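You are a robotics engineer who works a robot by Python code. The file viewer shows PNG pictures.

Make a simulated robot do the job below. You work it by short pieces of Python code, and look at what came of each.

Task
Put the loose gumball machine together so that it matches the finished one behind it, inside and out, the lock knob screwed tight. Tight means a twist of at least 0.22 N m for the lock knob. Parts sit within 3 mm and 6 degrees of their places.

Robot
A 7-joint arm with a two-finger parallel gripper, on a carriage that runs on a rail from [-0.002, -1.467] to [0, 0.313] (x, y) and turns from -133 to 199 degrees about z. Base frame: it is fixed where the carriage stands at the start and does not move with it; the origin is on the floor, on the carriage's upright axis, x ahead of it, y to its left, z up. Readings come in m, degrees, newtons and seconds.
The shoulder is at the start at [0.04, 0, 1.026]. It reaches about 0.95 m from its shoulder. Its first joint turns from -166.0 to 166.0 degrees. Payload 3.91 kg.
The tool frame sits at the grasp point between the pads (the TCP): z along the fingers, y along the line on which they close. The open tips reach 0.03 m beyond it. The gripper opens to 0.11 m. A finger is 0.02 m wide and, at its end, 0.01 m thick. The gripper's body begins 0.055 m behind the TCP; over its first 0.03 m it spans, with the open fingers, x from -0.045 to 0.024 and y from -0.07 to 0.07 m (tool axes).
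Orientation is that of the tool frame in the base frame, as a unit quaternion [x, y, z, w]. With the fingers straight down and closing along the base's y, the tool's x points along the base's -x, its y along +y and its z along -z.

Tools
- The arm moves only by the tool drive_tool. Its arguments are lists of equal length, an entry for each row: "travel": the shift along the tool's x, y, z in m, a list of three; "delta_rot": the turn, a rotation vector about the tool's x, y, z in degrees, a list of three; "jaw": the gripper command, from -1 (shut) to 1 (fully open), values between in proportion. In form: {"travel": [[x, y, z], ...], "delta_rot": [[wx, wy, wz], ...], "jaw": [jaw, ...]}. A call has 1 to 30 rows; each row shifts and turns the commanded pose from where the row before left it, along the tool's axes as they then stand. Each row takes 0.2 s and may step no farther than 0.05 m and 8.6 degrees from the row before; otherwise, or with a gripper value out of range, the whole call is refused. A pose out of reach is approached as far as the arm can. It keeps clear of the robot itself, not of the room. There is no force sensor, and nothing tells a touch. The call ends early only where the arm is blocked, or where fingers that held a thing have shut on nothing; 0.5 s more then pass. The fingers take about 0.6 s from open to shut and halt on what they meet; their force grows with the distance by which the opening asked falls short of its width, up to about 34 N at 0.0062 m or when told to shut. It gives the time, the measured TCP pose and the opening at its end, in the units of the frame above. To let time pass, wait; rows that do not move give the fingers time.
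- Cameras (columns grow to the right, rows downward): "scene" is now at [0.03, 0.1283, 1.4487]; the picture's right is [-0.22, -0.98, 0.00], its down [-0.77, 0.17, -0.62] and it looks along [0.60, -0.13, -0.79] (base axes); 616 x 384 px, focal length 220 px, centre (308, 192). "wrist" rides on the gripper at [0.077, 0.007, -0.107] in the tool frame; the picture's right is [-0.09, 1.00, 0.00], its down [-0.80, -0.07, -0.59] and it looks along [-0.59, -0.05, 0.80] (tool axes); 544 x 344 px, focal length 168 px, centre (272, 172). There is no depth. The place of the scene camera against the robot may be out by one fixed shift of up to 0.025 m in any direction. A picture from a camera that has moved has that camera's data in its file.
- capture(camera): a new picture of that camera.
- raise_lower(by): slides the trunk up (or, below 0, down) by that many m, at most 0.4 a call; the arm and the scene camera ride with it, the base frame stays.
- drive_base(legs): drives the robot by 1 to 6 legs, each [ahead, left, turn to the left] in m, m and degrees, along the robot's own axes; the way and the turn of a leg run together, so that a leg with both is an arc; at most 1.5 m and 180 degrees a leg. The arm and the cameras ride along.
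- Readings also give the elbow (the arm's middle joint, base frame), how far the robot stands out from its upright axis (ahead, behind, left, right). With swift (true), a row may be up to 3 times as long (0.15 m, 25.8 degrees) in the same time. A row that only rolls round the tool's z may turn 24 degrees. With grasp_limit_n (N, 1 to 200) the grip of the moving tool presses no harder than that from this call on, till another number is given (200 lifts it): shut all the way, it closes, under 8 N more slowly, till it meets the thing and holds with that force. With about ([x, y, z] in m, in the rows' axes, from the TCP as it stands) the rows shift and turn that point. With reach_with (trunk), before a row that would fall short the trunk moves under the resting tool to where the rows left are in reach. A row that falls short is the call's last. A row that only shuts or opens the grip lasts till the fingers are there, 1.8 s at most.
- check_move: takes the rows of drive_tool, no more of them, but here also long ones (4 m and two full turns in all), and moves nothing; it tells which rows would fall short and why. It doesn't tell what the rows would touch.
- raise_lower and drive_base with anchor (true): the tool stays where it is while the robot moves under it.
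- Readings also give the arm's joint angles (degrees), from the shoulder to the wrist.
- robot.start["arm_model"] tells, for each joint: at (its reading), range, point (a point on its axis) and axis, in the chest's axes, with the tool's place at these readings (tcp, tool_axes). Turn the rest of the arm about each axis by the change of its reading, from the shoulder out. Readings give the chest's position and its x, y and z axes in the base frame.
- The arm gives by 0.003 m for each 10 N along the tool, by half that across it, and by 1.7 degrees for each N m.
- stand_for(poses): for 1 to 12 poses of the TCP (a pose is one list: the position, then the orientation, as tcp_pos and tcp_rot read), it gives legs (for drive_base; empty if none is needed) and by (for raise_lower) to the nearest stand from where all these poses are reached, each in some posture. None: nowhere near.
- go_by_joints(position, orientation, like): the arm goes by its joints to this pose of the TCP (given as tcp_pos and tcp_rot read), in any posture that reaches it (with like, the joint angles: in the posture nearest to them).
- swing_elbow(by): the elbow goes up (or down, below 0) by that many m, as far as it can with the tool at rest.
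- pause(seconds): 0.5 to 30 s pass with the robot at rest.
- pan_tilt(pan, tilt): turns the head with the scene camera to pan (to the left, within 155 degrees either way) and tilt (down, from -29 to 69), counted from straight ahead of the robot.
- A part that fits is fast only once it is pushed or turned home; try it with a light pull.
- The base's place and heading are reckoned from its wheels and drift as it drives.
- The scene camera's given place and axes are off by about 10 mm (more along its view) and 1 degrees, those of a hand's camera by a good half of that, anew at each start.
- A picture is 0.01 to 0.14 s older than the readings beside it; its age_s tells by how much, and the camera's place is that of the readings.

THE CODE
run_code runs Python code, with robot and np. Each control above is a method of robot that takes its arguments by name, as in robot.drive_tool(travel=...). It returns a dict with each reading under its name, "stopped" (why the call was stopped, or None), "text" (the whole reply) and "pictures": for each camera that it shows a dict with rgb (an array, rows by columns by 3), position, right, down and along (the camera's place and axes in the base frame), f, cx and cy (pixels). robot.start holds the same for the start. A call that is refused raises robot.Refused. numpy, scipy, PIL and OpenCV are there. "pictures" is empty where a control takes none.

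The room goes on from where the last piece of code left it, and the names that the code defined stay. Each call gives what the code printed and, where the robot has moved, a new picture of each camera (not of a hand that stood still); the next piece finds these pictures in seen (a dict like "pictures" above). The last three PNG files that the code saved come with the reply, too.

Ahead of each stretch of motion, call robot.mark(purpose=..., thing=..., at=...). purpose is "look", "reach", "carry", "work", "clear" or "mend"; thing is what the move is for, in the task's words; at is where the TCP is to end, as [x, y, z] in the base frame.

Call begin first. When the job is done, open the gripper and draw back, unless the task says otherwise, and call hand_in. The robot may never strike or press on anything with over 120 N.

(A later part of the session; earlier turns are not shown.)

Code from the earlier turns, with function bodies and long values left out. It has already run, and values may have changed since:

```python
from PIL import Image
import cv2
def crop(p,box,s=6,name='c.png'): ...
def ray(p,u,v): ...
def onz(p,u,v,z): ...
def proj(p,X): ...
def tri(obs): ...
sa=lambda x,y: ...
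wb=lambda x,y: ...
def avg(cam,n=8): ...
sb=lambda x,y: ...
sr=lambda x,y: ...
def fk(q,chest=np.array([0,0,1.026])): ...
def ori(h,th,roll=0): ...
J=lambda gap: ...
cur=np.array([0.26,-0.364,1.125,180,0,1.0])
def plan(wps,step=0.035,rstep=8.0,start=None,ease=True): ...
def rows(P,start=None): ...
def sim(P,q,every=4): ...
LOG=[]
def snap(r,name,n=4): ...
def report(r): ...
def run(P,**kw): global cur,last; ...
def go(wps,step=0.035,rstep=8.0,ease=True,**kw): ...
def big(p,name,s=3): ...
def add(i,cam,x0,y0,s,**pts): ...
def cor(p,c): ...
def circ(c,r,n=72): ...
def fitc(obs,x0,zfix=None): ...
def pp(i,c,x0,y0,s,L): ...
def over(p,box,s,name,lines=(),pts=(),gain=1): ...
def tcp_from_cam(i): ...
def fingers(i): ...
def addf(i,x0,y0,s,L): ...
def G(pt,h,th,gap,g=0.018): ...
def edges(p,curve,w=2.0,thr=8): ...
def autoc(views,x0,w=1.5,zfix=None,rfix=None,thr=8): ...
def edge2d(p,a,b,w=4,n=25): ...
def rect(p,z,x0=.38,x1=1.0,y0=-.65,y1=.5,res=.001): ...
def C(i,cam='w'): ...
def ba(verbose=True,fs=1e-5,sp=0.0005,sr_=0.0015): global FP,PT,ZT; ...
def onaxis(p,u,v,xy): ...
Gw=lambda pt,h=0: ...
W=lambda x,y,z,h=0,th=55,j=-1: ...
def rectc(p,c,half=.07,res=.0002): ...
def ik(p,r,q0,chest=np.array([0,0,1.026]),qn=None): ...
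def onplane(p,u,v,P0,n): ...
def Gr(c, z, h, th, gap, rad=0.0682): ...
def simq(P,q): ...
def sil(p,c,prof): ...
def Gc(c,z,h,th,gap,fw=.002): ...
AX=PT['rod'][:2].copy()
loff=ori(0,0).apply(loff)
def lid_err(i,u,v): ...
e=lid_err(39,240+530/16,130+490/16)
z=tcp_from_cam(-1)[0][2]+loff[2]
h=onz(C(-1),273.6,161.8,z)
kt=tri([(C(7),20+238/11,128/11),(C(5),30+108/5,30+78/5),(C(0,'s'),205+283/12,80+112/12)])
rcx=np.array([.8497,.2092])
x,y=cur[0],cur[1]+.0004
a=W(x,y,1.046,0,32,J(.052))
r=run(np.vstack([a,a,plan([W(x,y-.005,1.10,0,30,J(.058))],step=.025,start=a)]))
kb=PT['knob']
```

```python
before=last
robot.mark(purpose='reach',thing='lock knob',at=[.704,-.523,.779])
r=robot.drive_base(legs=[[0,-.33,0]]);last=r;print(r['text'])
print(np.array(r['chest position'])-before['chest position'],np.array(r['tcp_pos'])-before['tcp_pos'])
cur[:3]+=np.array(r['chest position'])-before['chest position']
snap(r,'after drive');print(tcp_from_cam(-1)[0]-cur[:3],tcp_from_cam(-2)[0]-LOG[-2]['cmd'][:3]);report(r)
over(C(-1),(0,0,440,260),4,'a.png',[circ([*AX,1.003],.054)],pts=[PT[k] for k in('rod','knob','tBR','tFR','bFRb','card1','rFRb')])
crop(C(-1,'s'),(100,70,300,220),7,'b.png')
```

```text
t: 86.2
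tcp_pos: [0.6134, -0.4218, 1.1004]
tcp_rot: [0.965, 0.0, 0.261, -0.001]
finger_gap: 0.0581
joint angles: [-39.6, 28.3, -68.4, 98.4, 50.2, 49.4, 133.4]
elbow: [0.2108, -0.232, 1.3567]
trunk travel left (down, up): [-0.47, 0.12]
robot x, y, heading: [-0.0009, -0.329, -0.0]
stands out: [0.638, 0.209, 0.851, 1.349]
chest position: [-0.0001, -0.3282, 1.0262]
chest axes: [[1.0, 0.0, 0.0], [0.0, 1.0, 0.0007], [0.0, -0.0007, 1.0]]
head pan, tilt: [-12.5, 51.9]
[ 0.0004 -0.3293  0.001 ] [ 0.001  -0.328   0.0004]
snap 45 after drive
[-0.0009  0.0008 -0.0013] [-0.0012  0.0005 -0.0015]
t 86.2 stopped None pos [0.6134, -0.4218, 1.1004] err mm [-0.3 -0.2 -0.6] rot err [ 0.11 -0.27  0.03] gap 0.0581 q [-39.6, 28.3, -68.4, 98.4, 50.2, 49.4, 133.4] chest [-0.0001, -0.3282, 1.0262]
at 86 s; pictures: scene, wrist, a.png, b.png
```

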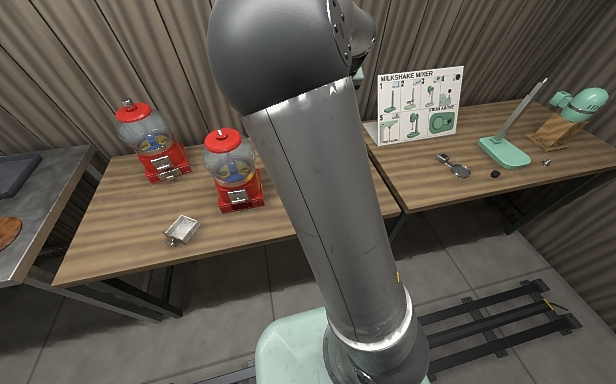

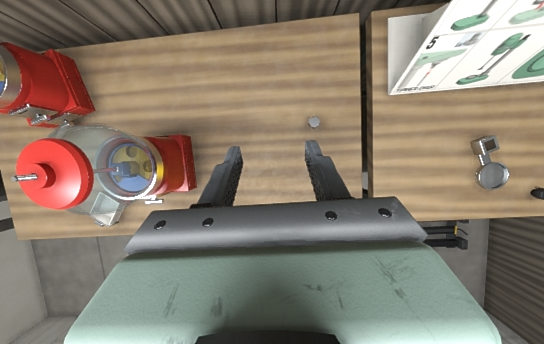

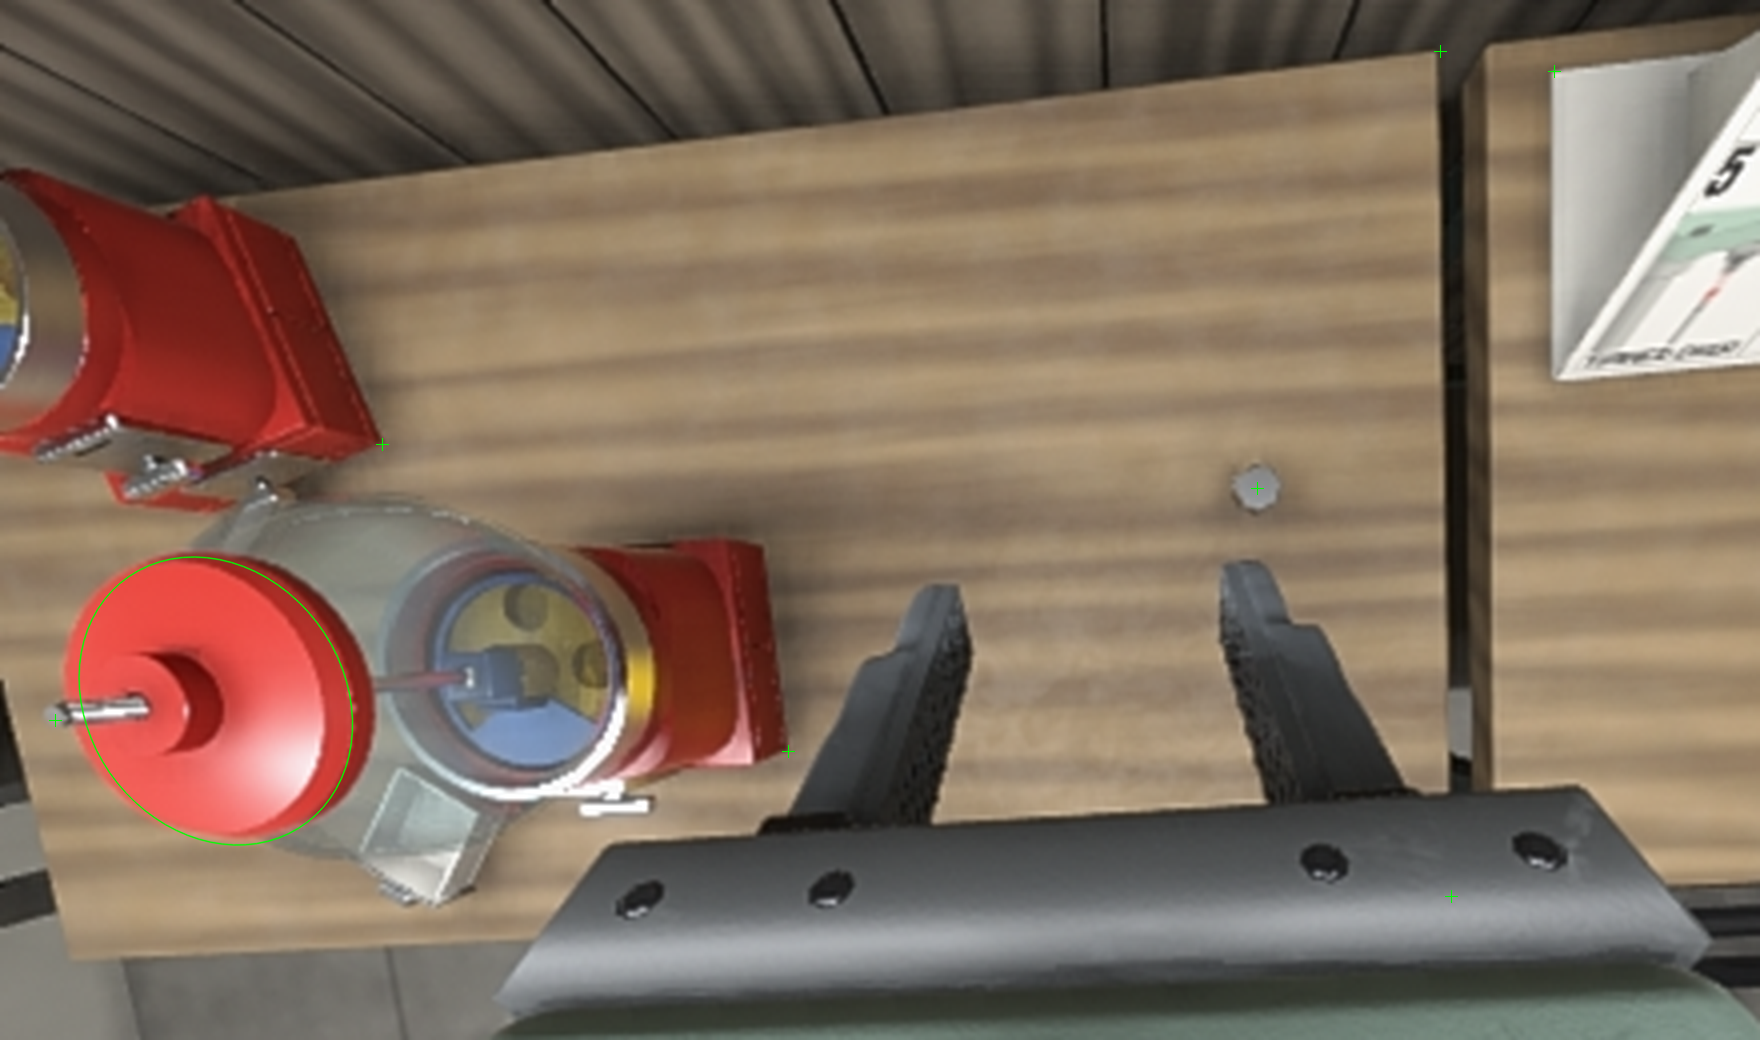

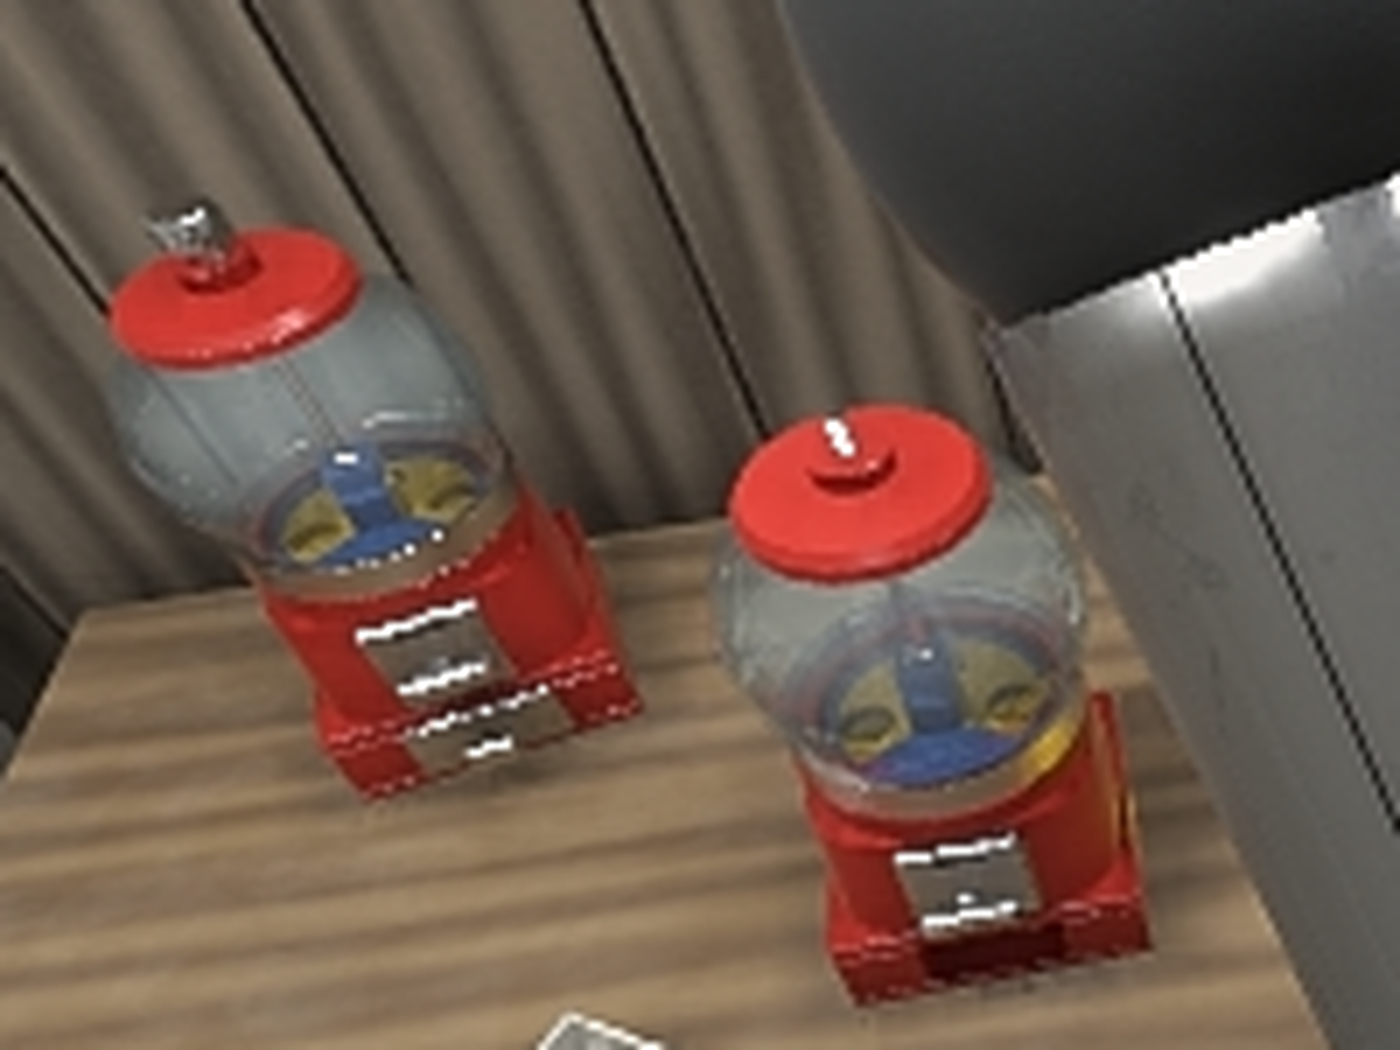

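```python
for v in[(7,150,290),(5,150,290),(39,150,290),(44,150,290)]: pass
lr_=autoc([(7,170,290),(5,170,290),(39,170,290),(44,170,290),(35,170,290)],[*rcx,.992,.0545],2.5,rfix=.0545)
for z in(.991,.993): autoc([(45,-160,-20)],[*AX,z,.0545],2.5,zfix=z,rfix=.0545)
print('hub top ours',onaxis(C(45),136/4,705/4,AX),'rod',onaxis(C(45),56/4,714/4,AX))
kx=onz(C(45),1256/4,488/4,kb[2]);print(kx,kb)
HK=159.5
P=plan([W(.68,-.505,.95,110,6,J(.052)),W(.7045,-.523,.825,HK,0,J(.05))])
t=robot.check_move(**rows(np.vstack([P,W(.7045,-.523,.778,HK,0,0)])))['text'];print(t);assert 'every' in t
r=run(P);snap(r,'knob pre');print(r['text'],tcp_from_cam(-1)[0])
over(C(-1),(210,70,340,200),9,'a.png',[circ(kb,.015)],pts=[kb])
```

```text
circle [0.8515 0.2112 0.9934 0.0545] n 185 med mm 0.32
circle [ 0.6213 -0.0836  0.991   0.0545] n 47 med mm 0.16
circle [ 0.6213 -0.0859  0.993   0.0545] n 47 med mm 0.17
hub top ours [ 0.6217 -0.089   1.0225] rod [ 0.6212 -0.089   1.04  ]
[ 0.704  -0.5226  0.7638] [ 0.7037 -0.5232  0.7638]
every row is in reach
t 91.0 stopped None pos [0.7046, -0.5218, 0.8221] err mm [ 0.1  1.2 -2.9] rot err [ 0.23 -0.04  0.22] gap 0.0495 q [4.0, 66.3, -28.6, 54.2, 29.1, 65.5, -9.1] chest [-0.0002, -0.3282, 1.0246]
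snap 46 knob pre
t: 91.0
tcp_pos: [0.7046, -0.5218, 0.8221]
tcp_rot: [0.176, 0.984, 0.002, 0.0]
finger_gap: 0.0495
joint angles: [4.0, 66.3, -28.6, 54.2, 29.1, 65.5, -9.1]
elbow: [0.4011, -0.3674, 1.1487]
joints allow a turn about the tool's z of: [190.0, -190.0]
trunk travel left (down, up): [-0.47, 0.12]
robot x, y, heading: [-0.0009, -0.3288, -0.0]
stands out: [0.76, 0.209, 0.851, 1.349]
chest position: [-0.0002, -0.3282, 1.0246]
chest axes: [[1.0, 0.0001, 0.0002], [-0.0001, 1.0, 0.0], [-0.0002, 0.0, 1.0]]
head pan, tilt: [-12.5, 51.9] [ 0.7054 -0.5215  0.8227]
at 91 s; pictures: scene, wrist, a.png
```

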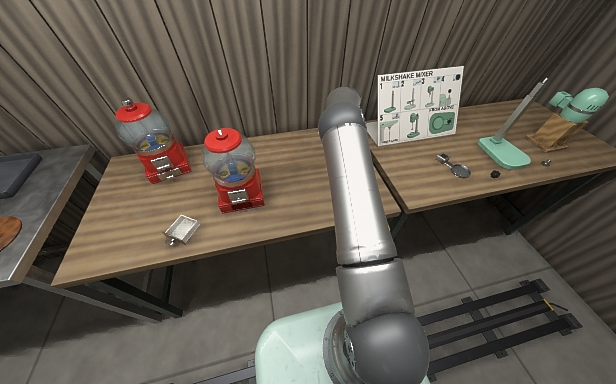

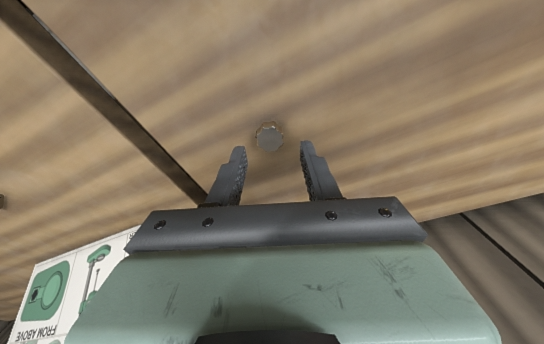

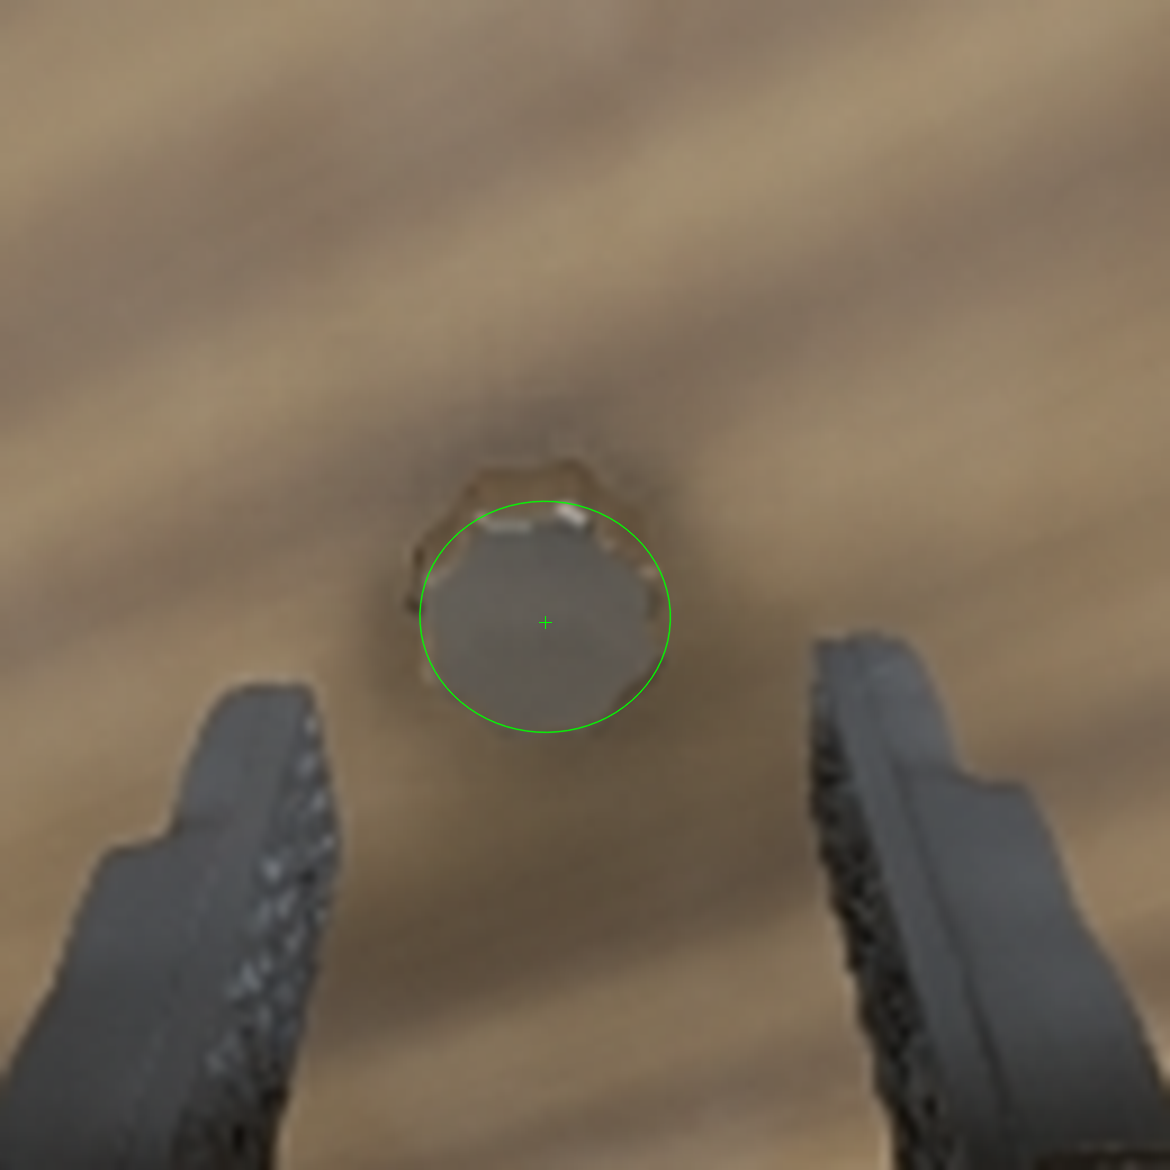

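```python
r=go([W(.7031,-.5243,.80,HK,0,J(.046)),W(.7031,-.5243,.7795,HK,0,J(.042))],step=.014);snap(r,'knob straddle');p=tcp_from_cam(-1)[0];print(p)
over(C(-1),(230,110,320,200),12,'a.png',[circ([p[0],p[1],kb[2]],.015)],pts=[[p[0],p[1],kb[2]]],gain=2)
```

```text
t 92.4 stopped None pos [0.7043, -0.5225, 0.7768] err mm [ 1.2  1.8 -2.7] rot err [ 0.23 -0.04  0.11] gap 0.0431 q [4.8, 70.1, -27.3, 53.9, 29.6, 61.9, -9.4] chest [-0.0001, -0.3282, 1.0246]
snap 47 knob straddle
[ 0.7052 -0.5243  0.7762]
at 92 s; pictures: scene, wrist, a.png
```

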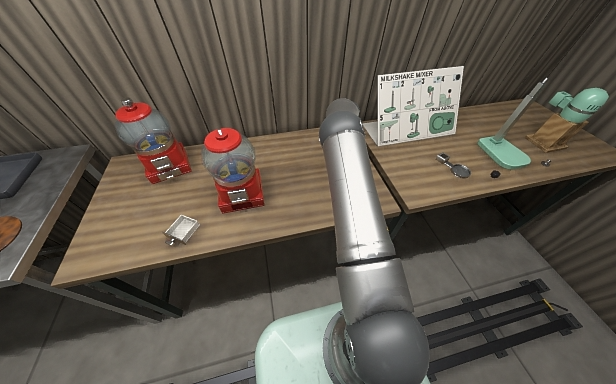

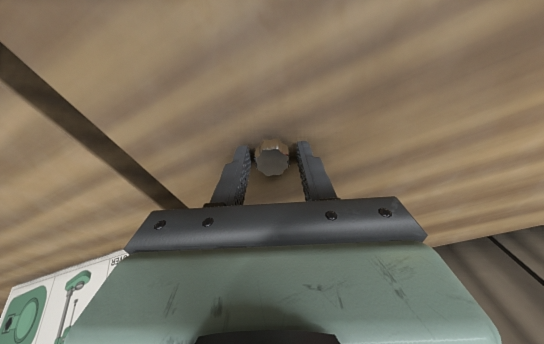

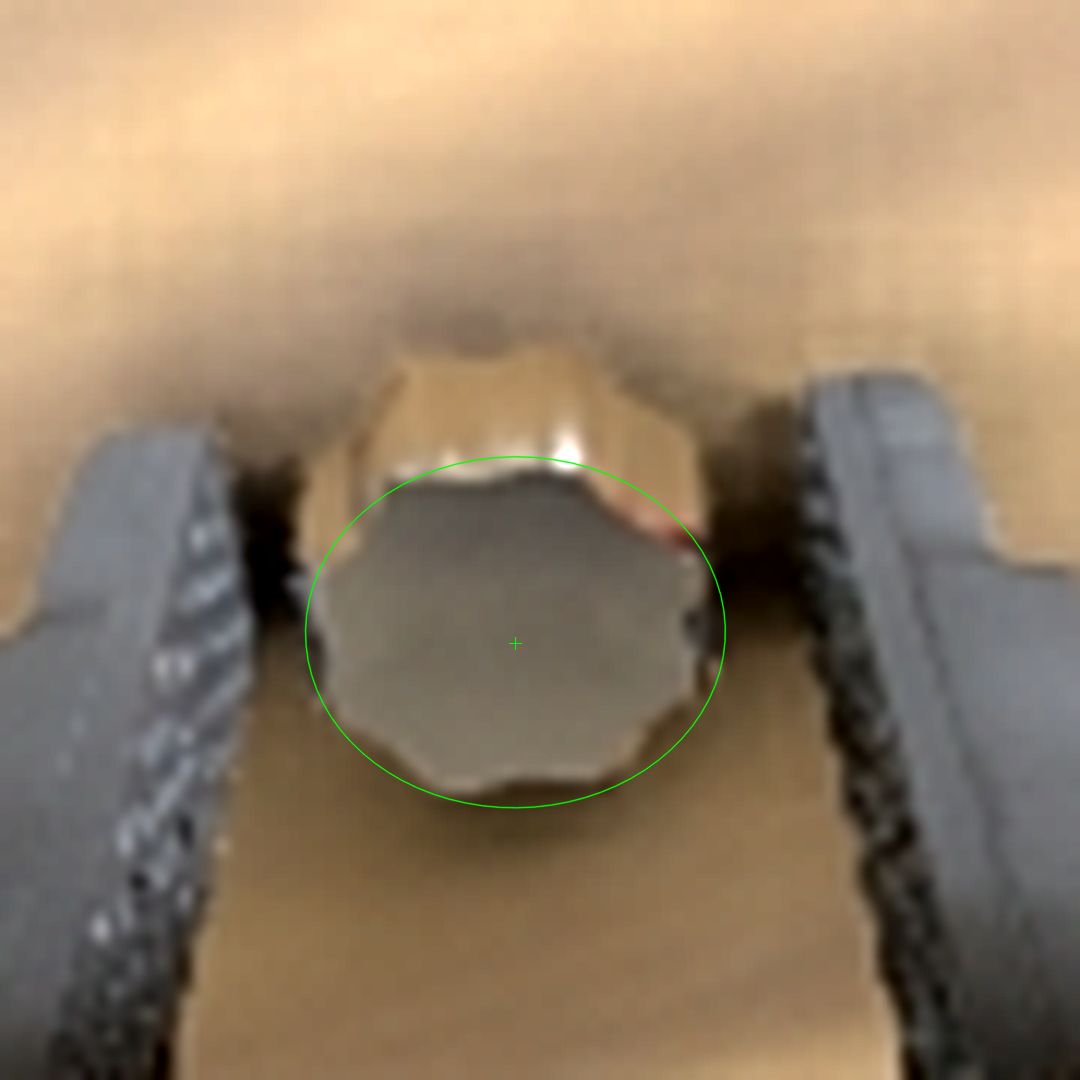

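```python
cl=cur.copy();cl[5]=-1
r=run(np.array([cl]),grasp_limit_n=15);snap(r,'knob grip');print(tcp_from_cam(-1)[0])
assert .024<r['finger_gap']<.031
ch=np.array([0,-.3282,1.025])
H0=335.
P=plan([W(.702,-.521,.83,HK+8,0),W(.665,-.36,1.05,245,0),W(.627,-.15,1.122,H0-12,0),W(.6205,-.089,1.108,H0,0)],step=.032)
q=np.array(r['joint angles'])
for b in P: q,e=ik(b[:3],ori(b[3],b[4]),q,ch)
print(len(P),q.round(),e)
t=robot.check_move(**rows(P))['text'];print(t);assert 'every' in t and q[6]>-168
robot.mark(purpose='carry',thing='lock knob',at=[.6205,-.089,1.074])
r=run(P);snap(r,'knob over rod');p=tcp_from_cam(-1)[0];print(p,r['text'])
over(C(-1),(210,70,340,200),9,'a.png',[circ([p[0],p[1],p[2]-.0125],.015),circ([p[0],p[1],1.0228],.018)],pts=[[p[0],p[1],1.0404]]);crop(C(-1,'s'),(170,60,290,180),8,'b.png')
```

```text
t 93.5 stopped None pos [0.7044, -0.5224, 0.7768] err mm [ 1.3  1.9 -2.7] rot err [ 0.23 -0.04  0.11] gap 0.0292 q [4.8, 70.0, -27.3, 53.9, 29.6, 61.9, -9.4] chest [0.0, -0.3283, 1.0246]
snap 48 knob grip
[ 0.7053 -0.5242  0.7763]
25 [ -20.   39.    5.   55.   -3.   86. -131.] 0.0002581796213308807
every row is in reach
t 99.0 stopped None pos [0.6194, -0.0881, 1.1073] err mm [-1.1  0.9 -0.7] rot err [ 0.42 -0.21  0.04] gap 0.0292 q [-19.5, 38.1, 5.7, 56.3, -3.2, 85.3, -130.8] chest [-0.0, -0.3288, 1.0252]
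snap 49 knob over rod
[ 0.619  -0.0884  1.1065] t: 99.0
tcp_pos: [0.6194, -0.0881, 1.1073]
tcp_rot: [0.976, -0.216, 0.001, -0.004]
finger_gap: 0.0292
joint angles: [-19.5, 38.1, 5.7, 56.3, -3.2, 85.3, -130.8]
elbow: [0.2862, -0.236, 1.3]
joints allow a turn about the tool's z of: [330.0, -50.0]
trunk travel left (down, up): [-0.47, 0.12]
robot x, y, heading: [-0.0009, -0.3289, -0.0]
stands out: [0.713, 0.209, 0.851, 1.349]
chest position: [-0.0, -0.3288, 1.0252]
chest axes: [[1.0, 0.0, 0.0], [0.0, 1.0, 0.0002], [0.0, -0.0002, 1.0]]
head pan, tilt: [-12.5, 51.9]
at 99 s; pictures: scene, wrist, a.png, b.png
```

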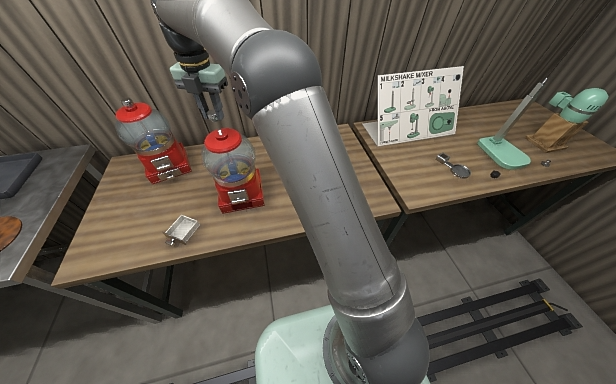

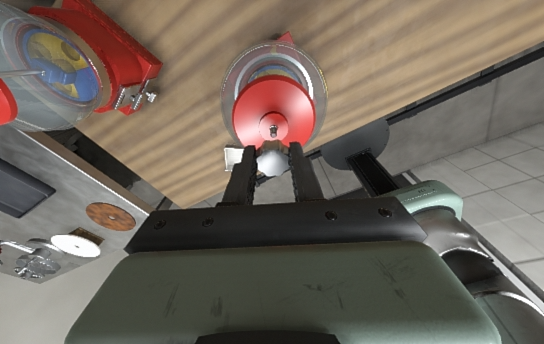

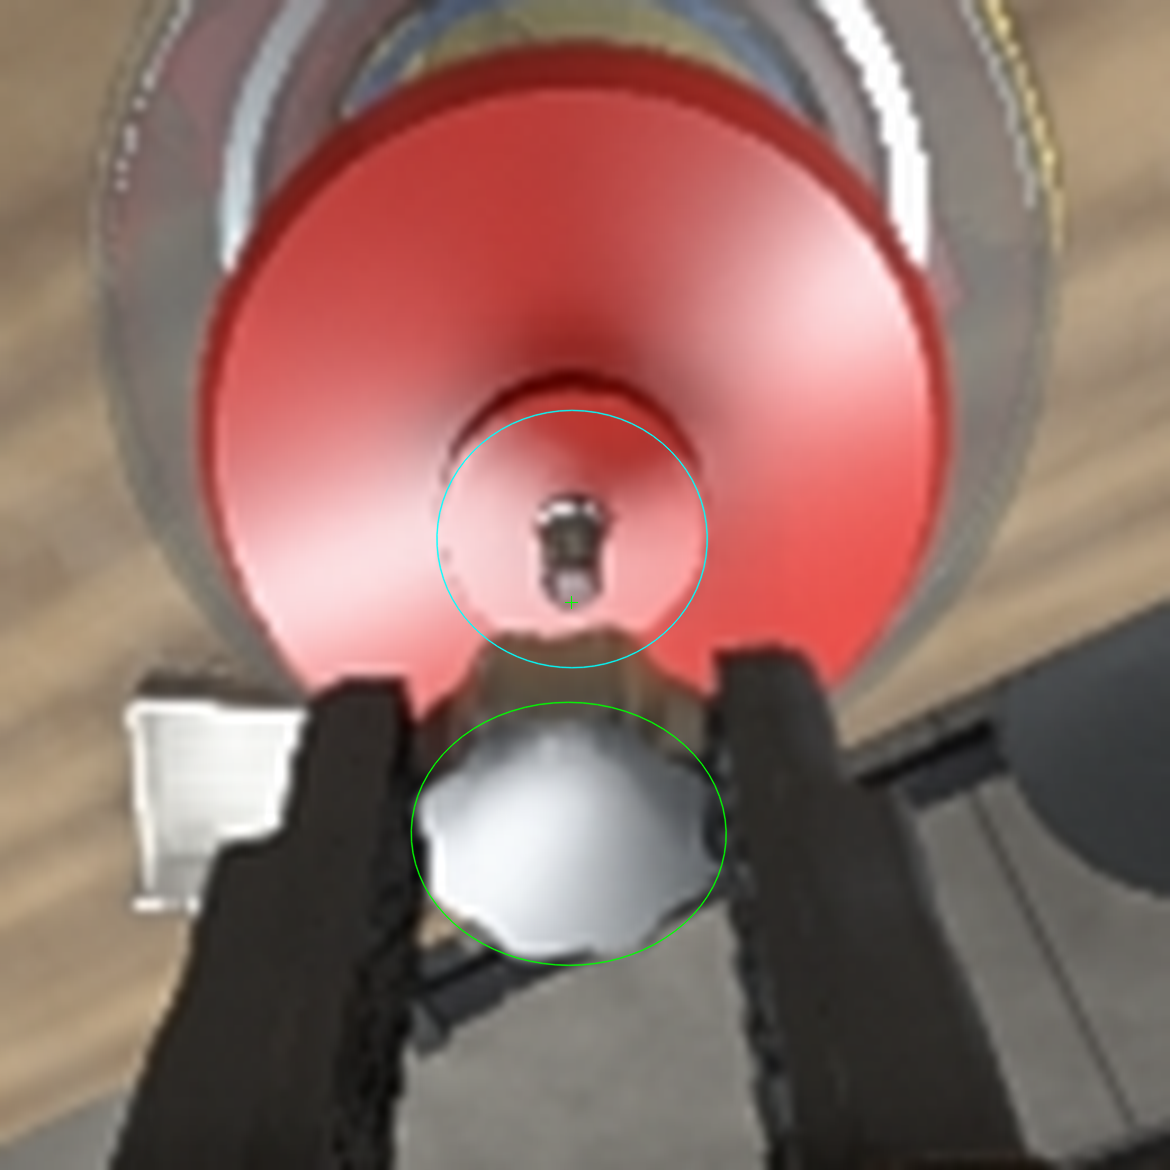

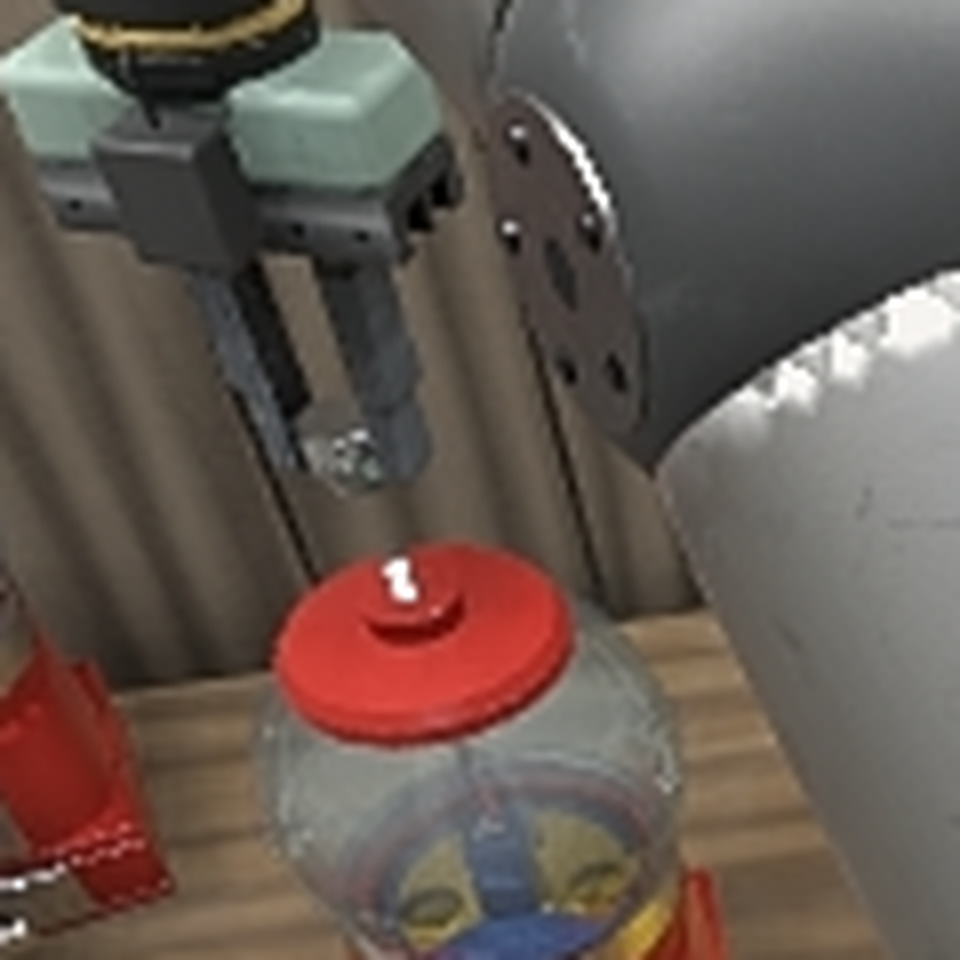

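```python
rodx=onz(C(49),210+572/9,70+587/9,1.0404);e=rodx[:2]-p[:2];print(rodx,e)
def lidfit(i,x0):
    h=LOG[i]['cmd'][3];return autoc([(i,h-110,h+110)],x0,2.5,zfix=1.0075)
lf=lidfit(49,[*rodx[:2],1.0075,.0505]);dl=rodx[:2]-lf[:2];print(dl)
r=go([W(cur[0]+.9*e[0],cur[1]+.9*e[1],1.092,355,0),W(cur[0]+.9*e[0],cur[1]+.9*e[1],1.0815,365,0)],step=.008,rstep=7.5);snap(r,'knob at tip');p=tcp_from_cam(-1)[0];print(p)
l3=lidfit(len(LOG)-1,lf);print('off',l3[:2]+dl-p[:2])
over(C(-1),(200,70,350,210),8,'a.png',[circ(l3[:3],l3[3]),circ([p[0],p[1],1.0228],.018)]);crop(C(-1,'s'),(190,95,260,165),14,'b.png')
```

```text
[ 0.6206 -0.0895  1.0404] [ 0.0016 -0.0011]
circle [ 0.6204 -0.0894  1.0075  0.05  ] n 69 med mm 0.1
[ 0.0002 -0.0001]
t 100.4 stopped None pos [0.6217, -0.0893, 1.0805] err mm [-0.3  0.7 -1. ] rot err [ 0.24 -0.22 -0.07] gap 0.0292 q [-17.5, 38.6, 9.2, 59.7, -5.7, 81.9, -159.4] chest [0.0005, -0.3283, 1.0261]
snap 50 knob at tip
[ 0.6211 -0.0882  1.0804]
circle [ 0.6212 -0.0877  1.0075  0.0497] n 73 med mm 0.09
off [0.0004 0.0004]
at 100 s; pictures: scene, wrist, a.png, b.png
```

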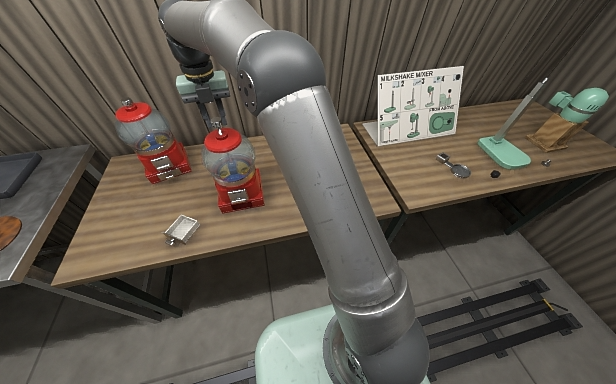

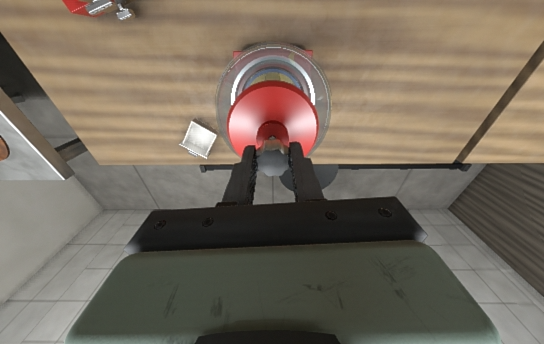

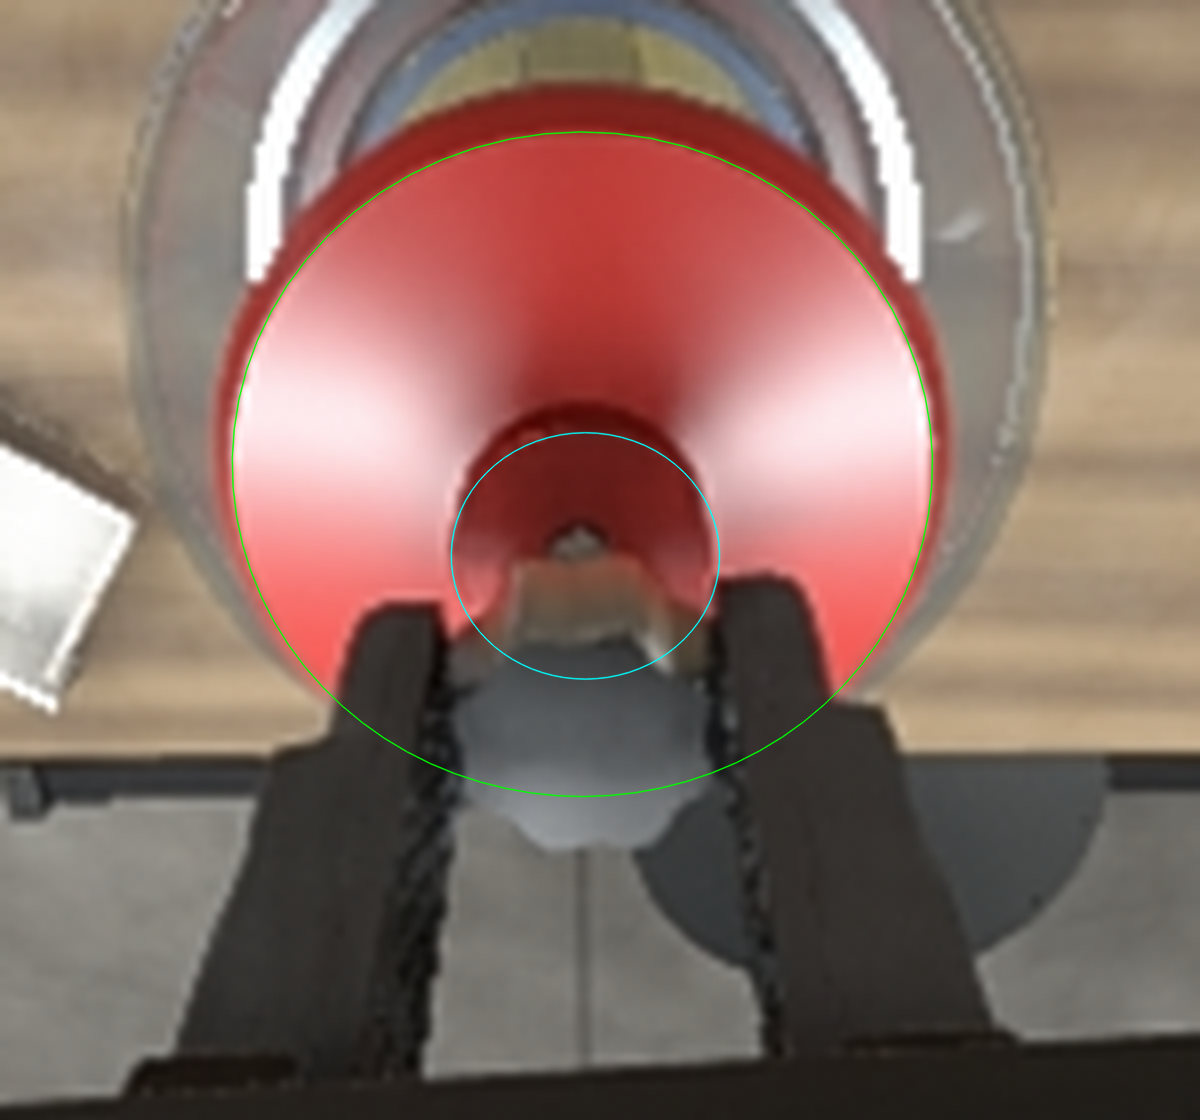

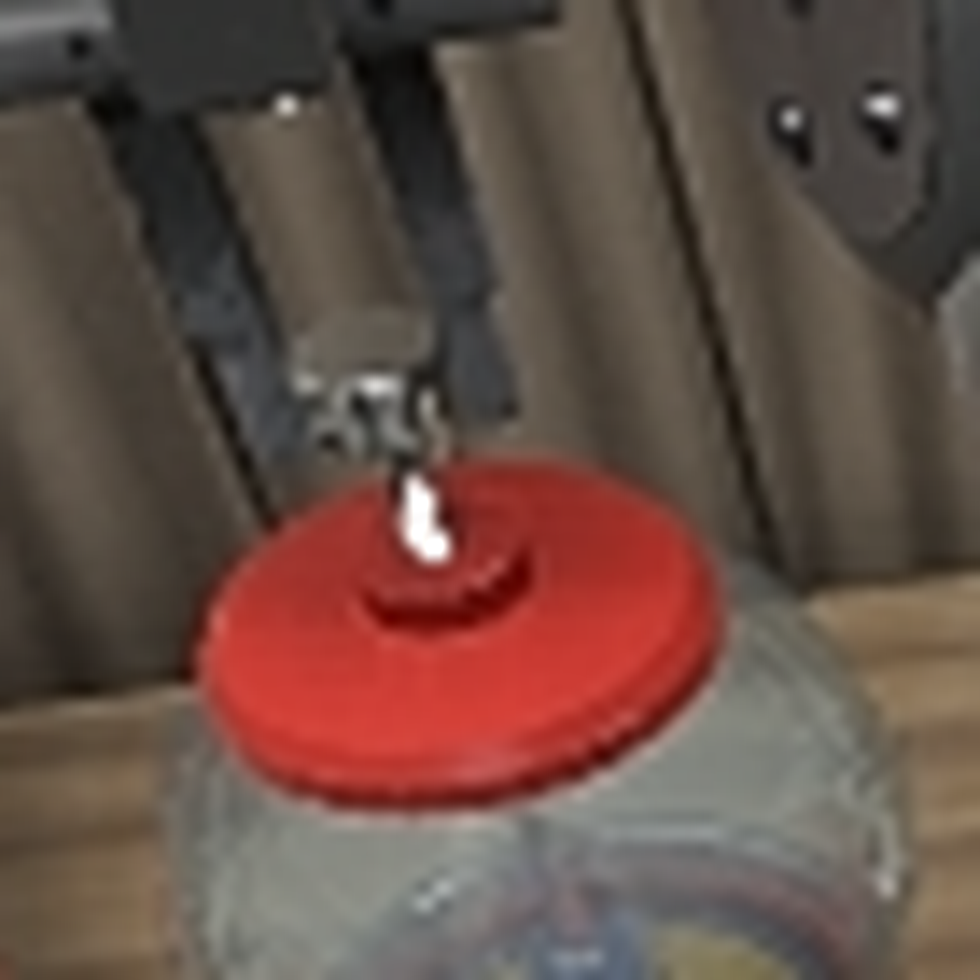

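```python
KX,KY=cur[0]+.0002,cur[1]+.0003
def zerr(): return ((LOG[-1]['p'][2]+tcp_from_cam(-1)[0][2])/2-cur[2])*1000
for z in(1.074,1.070,1.066,1.062):
    r=go([W(KX,KY,z,365,0)],step=.003,ease=False);snap(r,'knob down',2);print(z,zerr())
    if zerr()>.5:break
p=tcp_from_cam(-1)[0];l3=lidfit(len(LOG)-1,l3);print('off',l3[:2]+dl-p[:2])
over(C(-1),(200,70,350,210),8,'a.png',[circ([p[0],p[1],p[2]-.0125],.015),circ([p[0],p[1],1.0228],.018)]);crop(C(-1,'s'),(190,95,260,165),14,'b.png')
```

```text
t 101.5 stopped None pos [0.6207, -0.0877, 1.0733] err mm [-1.5  2.  -0.7] rot err [ 0.23 -0.1  -0.07] gap 0.0292 q [-17.4, 38.8, 9.3, 60.6, -5.6, 80.8, -159.3] chest [0.0003, -0.3281, 1.0261]
snap 51 knob down
1.074 -0.36174903284780235
t 102.2 stopped None pos [0.6215, -0.0887, 1.0695] err mm [-0.7  1.  -0.5] rot err [ 0.24 -0.22 -0.19] gap 0.0292 q [-17.4, 38.8, 9.3, 61.2, -5.7, 80.1, -159.2] chest [0.0003, -0.3282, 1.0261]
snap 52 knob down
1.07 -0.6734099605794075
t 102.9 stopped None pos [0.6209, -0.0889, 1.0657] err mm [-1.3  0.8 -0.3] rot err [ 0.23  0.01 -0.19] gap 0.0292 q [-17.4, 39.1, 9.3, 61.3, -5.7, 80.0, -159.2] chest [0.0001, -0.3282, 1.0261]
snap 53 knob down
1.066 -0.21314031188079952
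t 103.5 stopped None pos [0.6205, -0.0878, 1.0629] err mm [-1.7  1.9  0.9] rot err [ 0.23  0.01 -0.19] gap 0.0292 q [-17.3, 39.1, 9.3, 61.6, -5.7, 79.6, -159.2] chest [-0.0009, -0.3291, 1.0238]
snap 54 knob down
1.062 1.4645973168196935
circle [ 0.619  -0.0888  1.0075  0.0503] n 74 med mm 0.09
off [-0.0003 -0.0004]
at 104 s; pictures: scene, wrist, a.png, b.png
```

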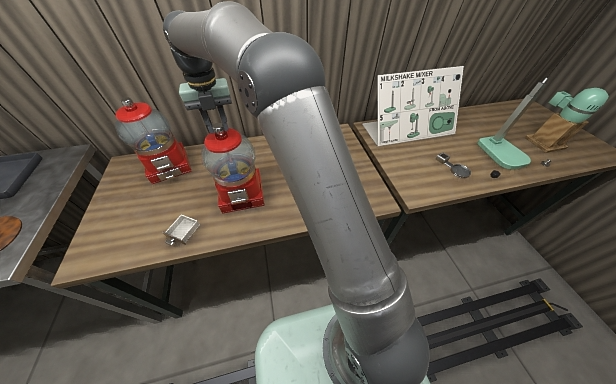

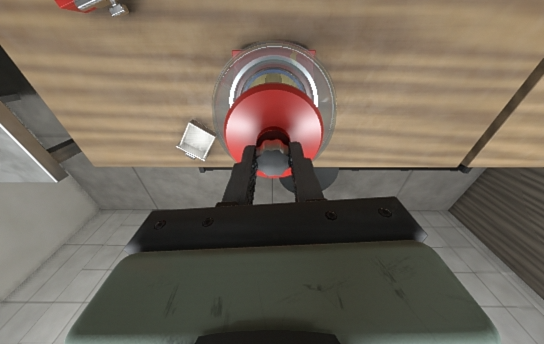

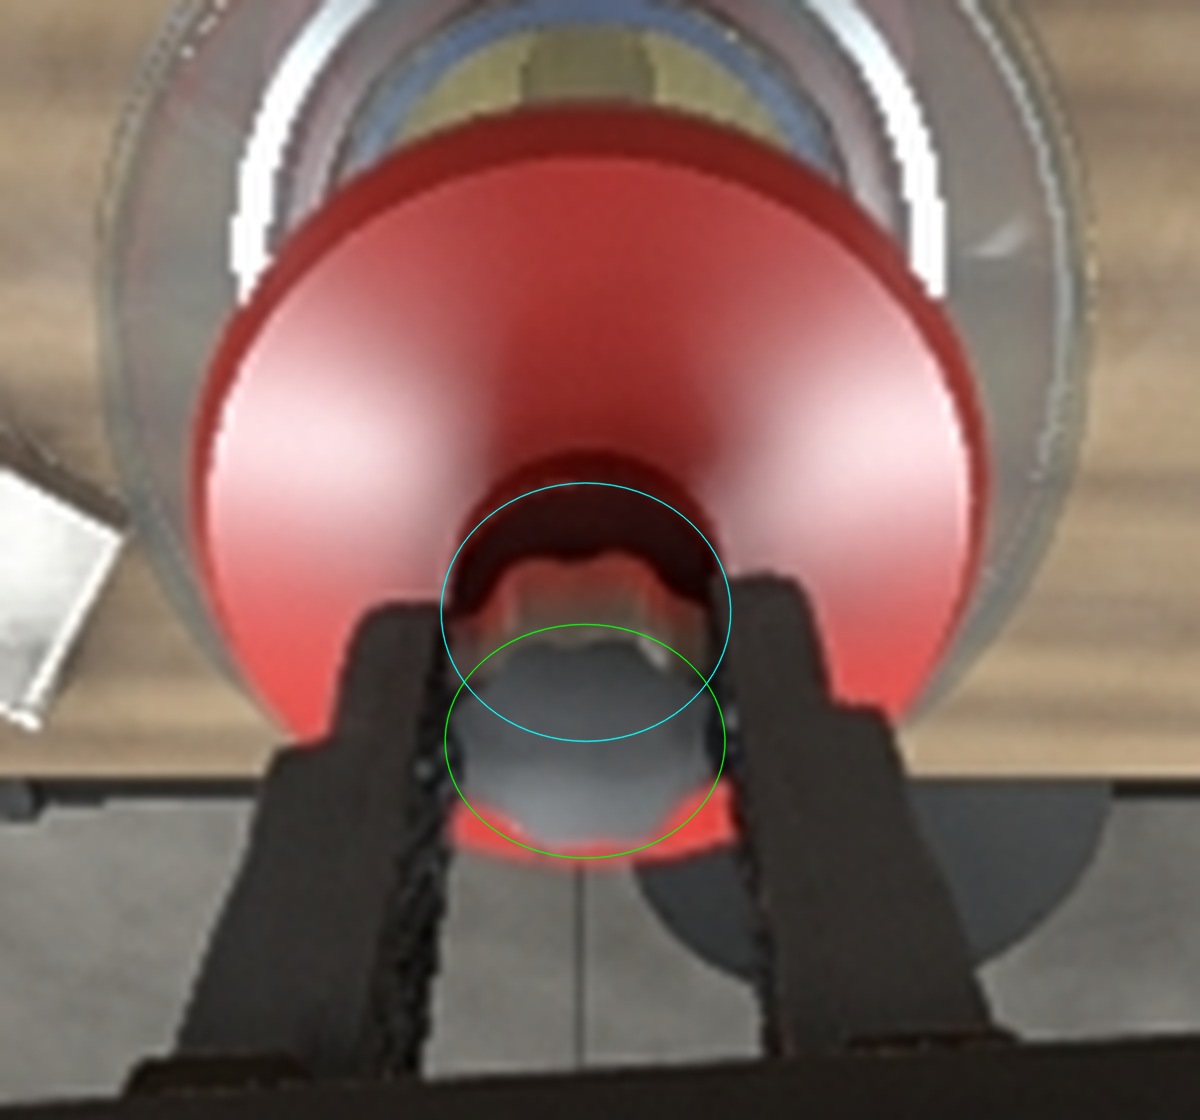

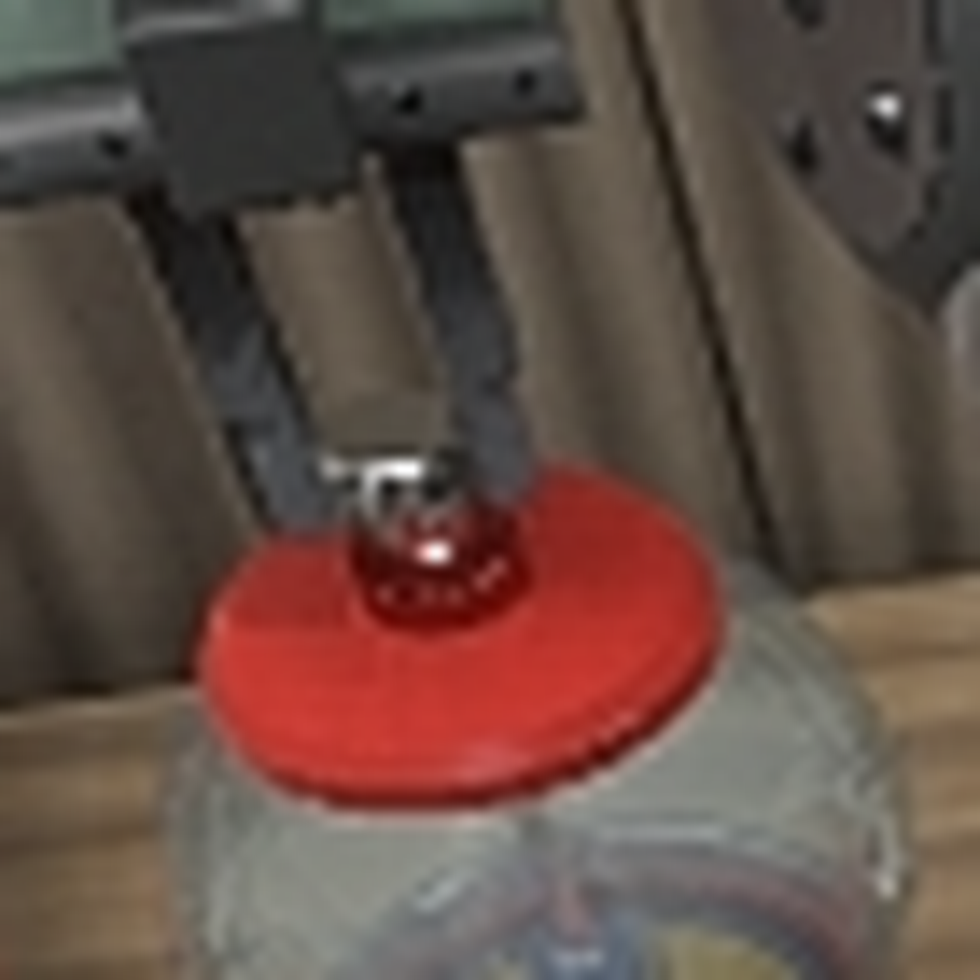

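```python
def baseyaw(i):
    c=C(i,'s');a=proj(c,np.array([.542,-.022,.7425]));b=proj(c,np.array([.542,-.16,.7425]))
    e=edge2d(c,a,b,3,30);t=(b-a)/np.linalg.norm(b-a);nn=np.array([-t[1],t[0]])
    X=np.array([onz(c,*(a+(b-a)*k+nn*s),.7425) for k,s in zip(np.linspace(0,1,30),e)])
    l=cv2.fitLine(X[:,:2].astype(np.float32)*1000,cv2.DIST_L1,0,.001,.001).ravel()
    return round(float(np.degrees(np.arctan(-l[0]/l[1]))),2),round(float(l[2]),1)
def status():
    i=len(LOG)-1;p,r_=tcp_from_cam(i);l=lidfit(i,[*p[:2],1.0075,.05]);cz=C(i)['position'][2]
    zimg=1.0075+(cz-1.0075)*.05/l[3]-(cz-p[2])
    lag=np.degrees((r_*ori(cur[3],cur[4]).inv()).as_rotvec()[2])
    print('>> h',cur[3],'z read',round((p[2]+LOG[i]['p'][2])/2,4),'z img',round(zimg,4),'zerr',round(zerr(),1),'lag',round(lag,2),'gap',LOG[i]['gap'],'base',baseyaw(i),'off',l[:2]-p[:2])
    return lag,LOG[i]['gap'],baseyaw(i)[0]
print([baseyaw(i) for i in range(49,55)]);_,g0,y0=status()
def turn(deg,dz,rs=8.3):
    n=int(np.ceil(abs(deg)/rs));P=np.array([cur+np.array([0,0,dz,-deg,0,0])*(k+1)/n for k in range(n)])
    r=run(P);snap(r,'turn',3);return status()
robot.mark(purpose='work',thing='lock knob',at=[KX,KY,1.06])
lag,g,yw=turn(150,-.0006)
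crop(C(-1),(200,70,350,210),7,'a.png');crop(C(-1,'s'),(180,95,290,225),8,'b.png')
```

```text
[(0.01, 542.4), (-0.45, 542.7), (-0.45, 542.9), (-0.34, 542.6), (-0.37, 542.8), (-0.27, 542.6)]
circle [ 0.619  -0.0888  1.0075  0.0503] n 74 med mm 0.09
>> h 365.0 z read 1.0635 z img 1.063 zerr 1.5 lag -0.15 gap 0.0292 base (-0.27, 542.6) off [-0.0005 -0.0003]
t 107.7 stopped None pos [0.6193, -0.0888, 1.0622] err mm [-2.9  0.9  0.8] rot err [0.04 0.25 0.38] gap 0.0292 q [-32.5, 40.0, -19.1, 61.8, 12.4, 80.3, -20.0] chest [-0.0013, -0.3292, 1.0243]
snap 55 turn
circle [ 0.6213 -0.0883  1.0075  0.0512] n 70 med mm 0.22
>> h 215.0 z read 1.0628 z img 1.0598 zerr 1.4 lag 0.42 gap 0.0292 base (-0.43, 543.8) off [0.002  0.0008]
at 108 s; pictures: scene, wrist, a.png, b.png
```

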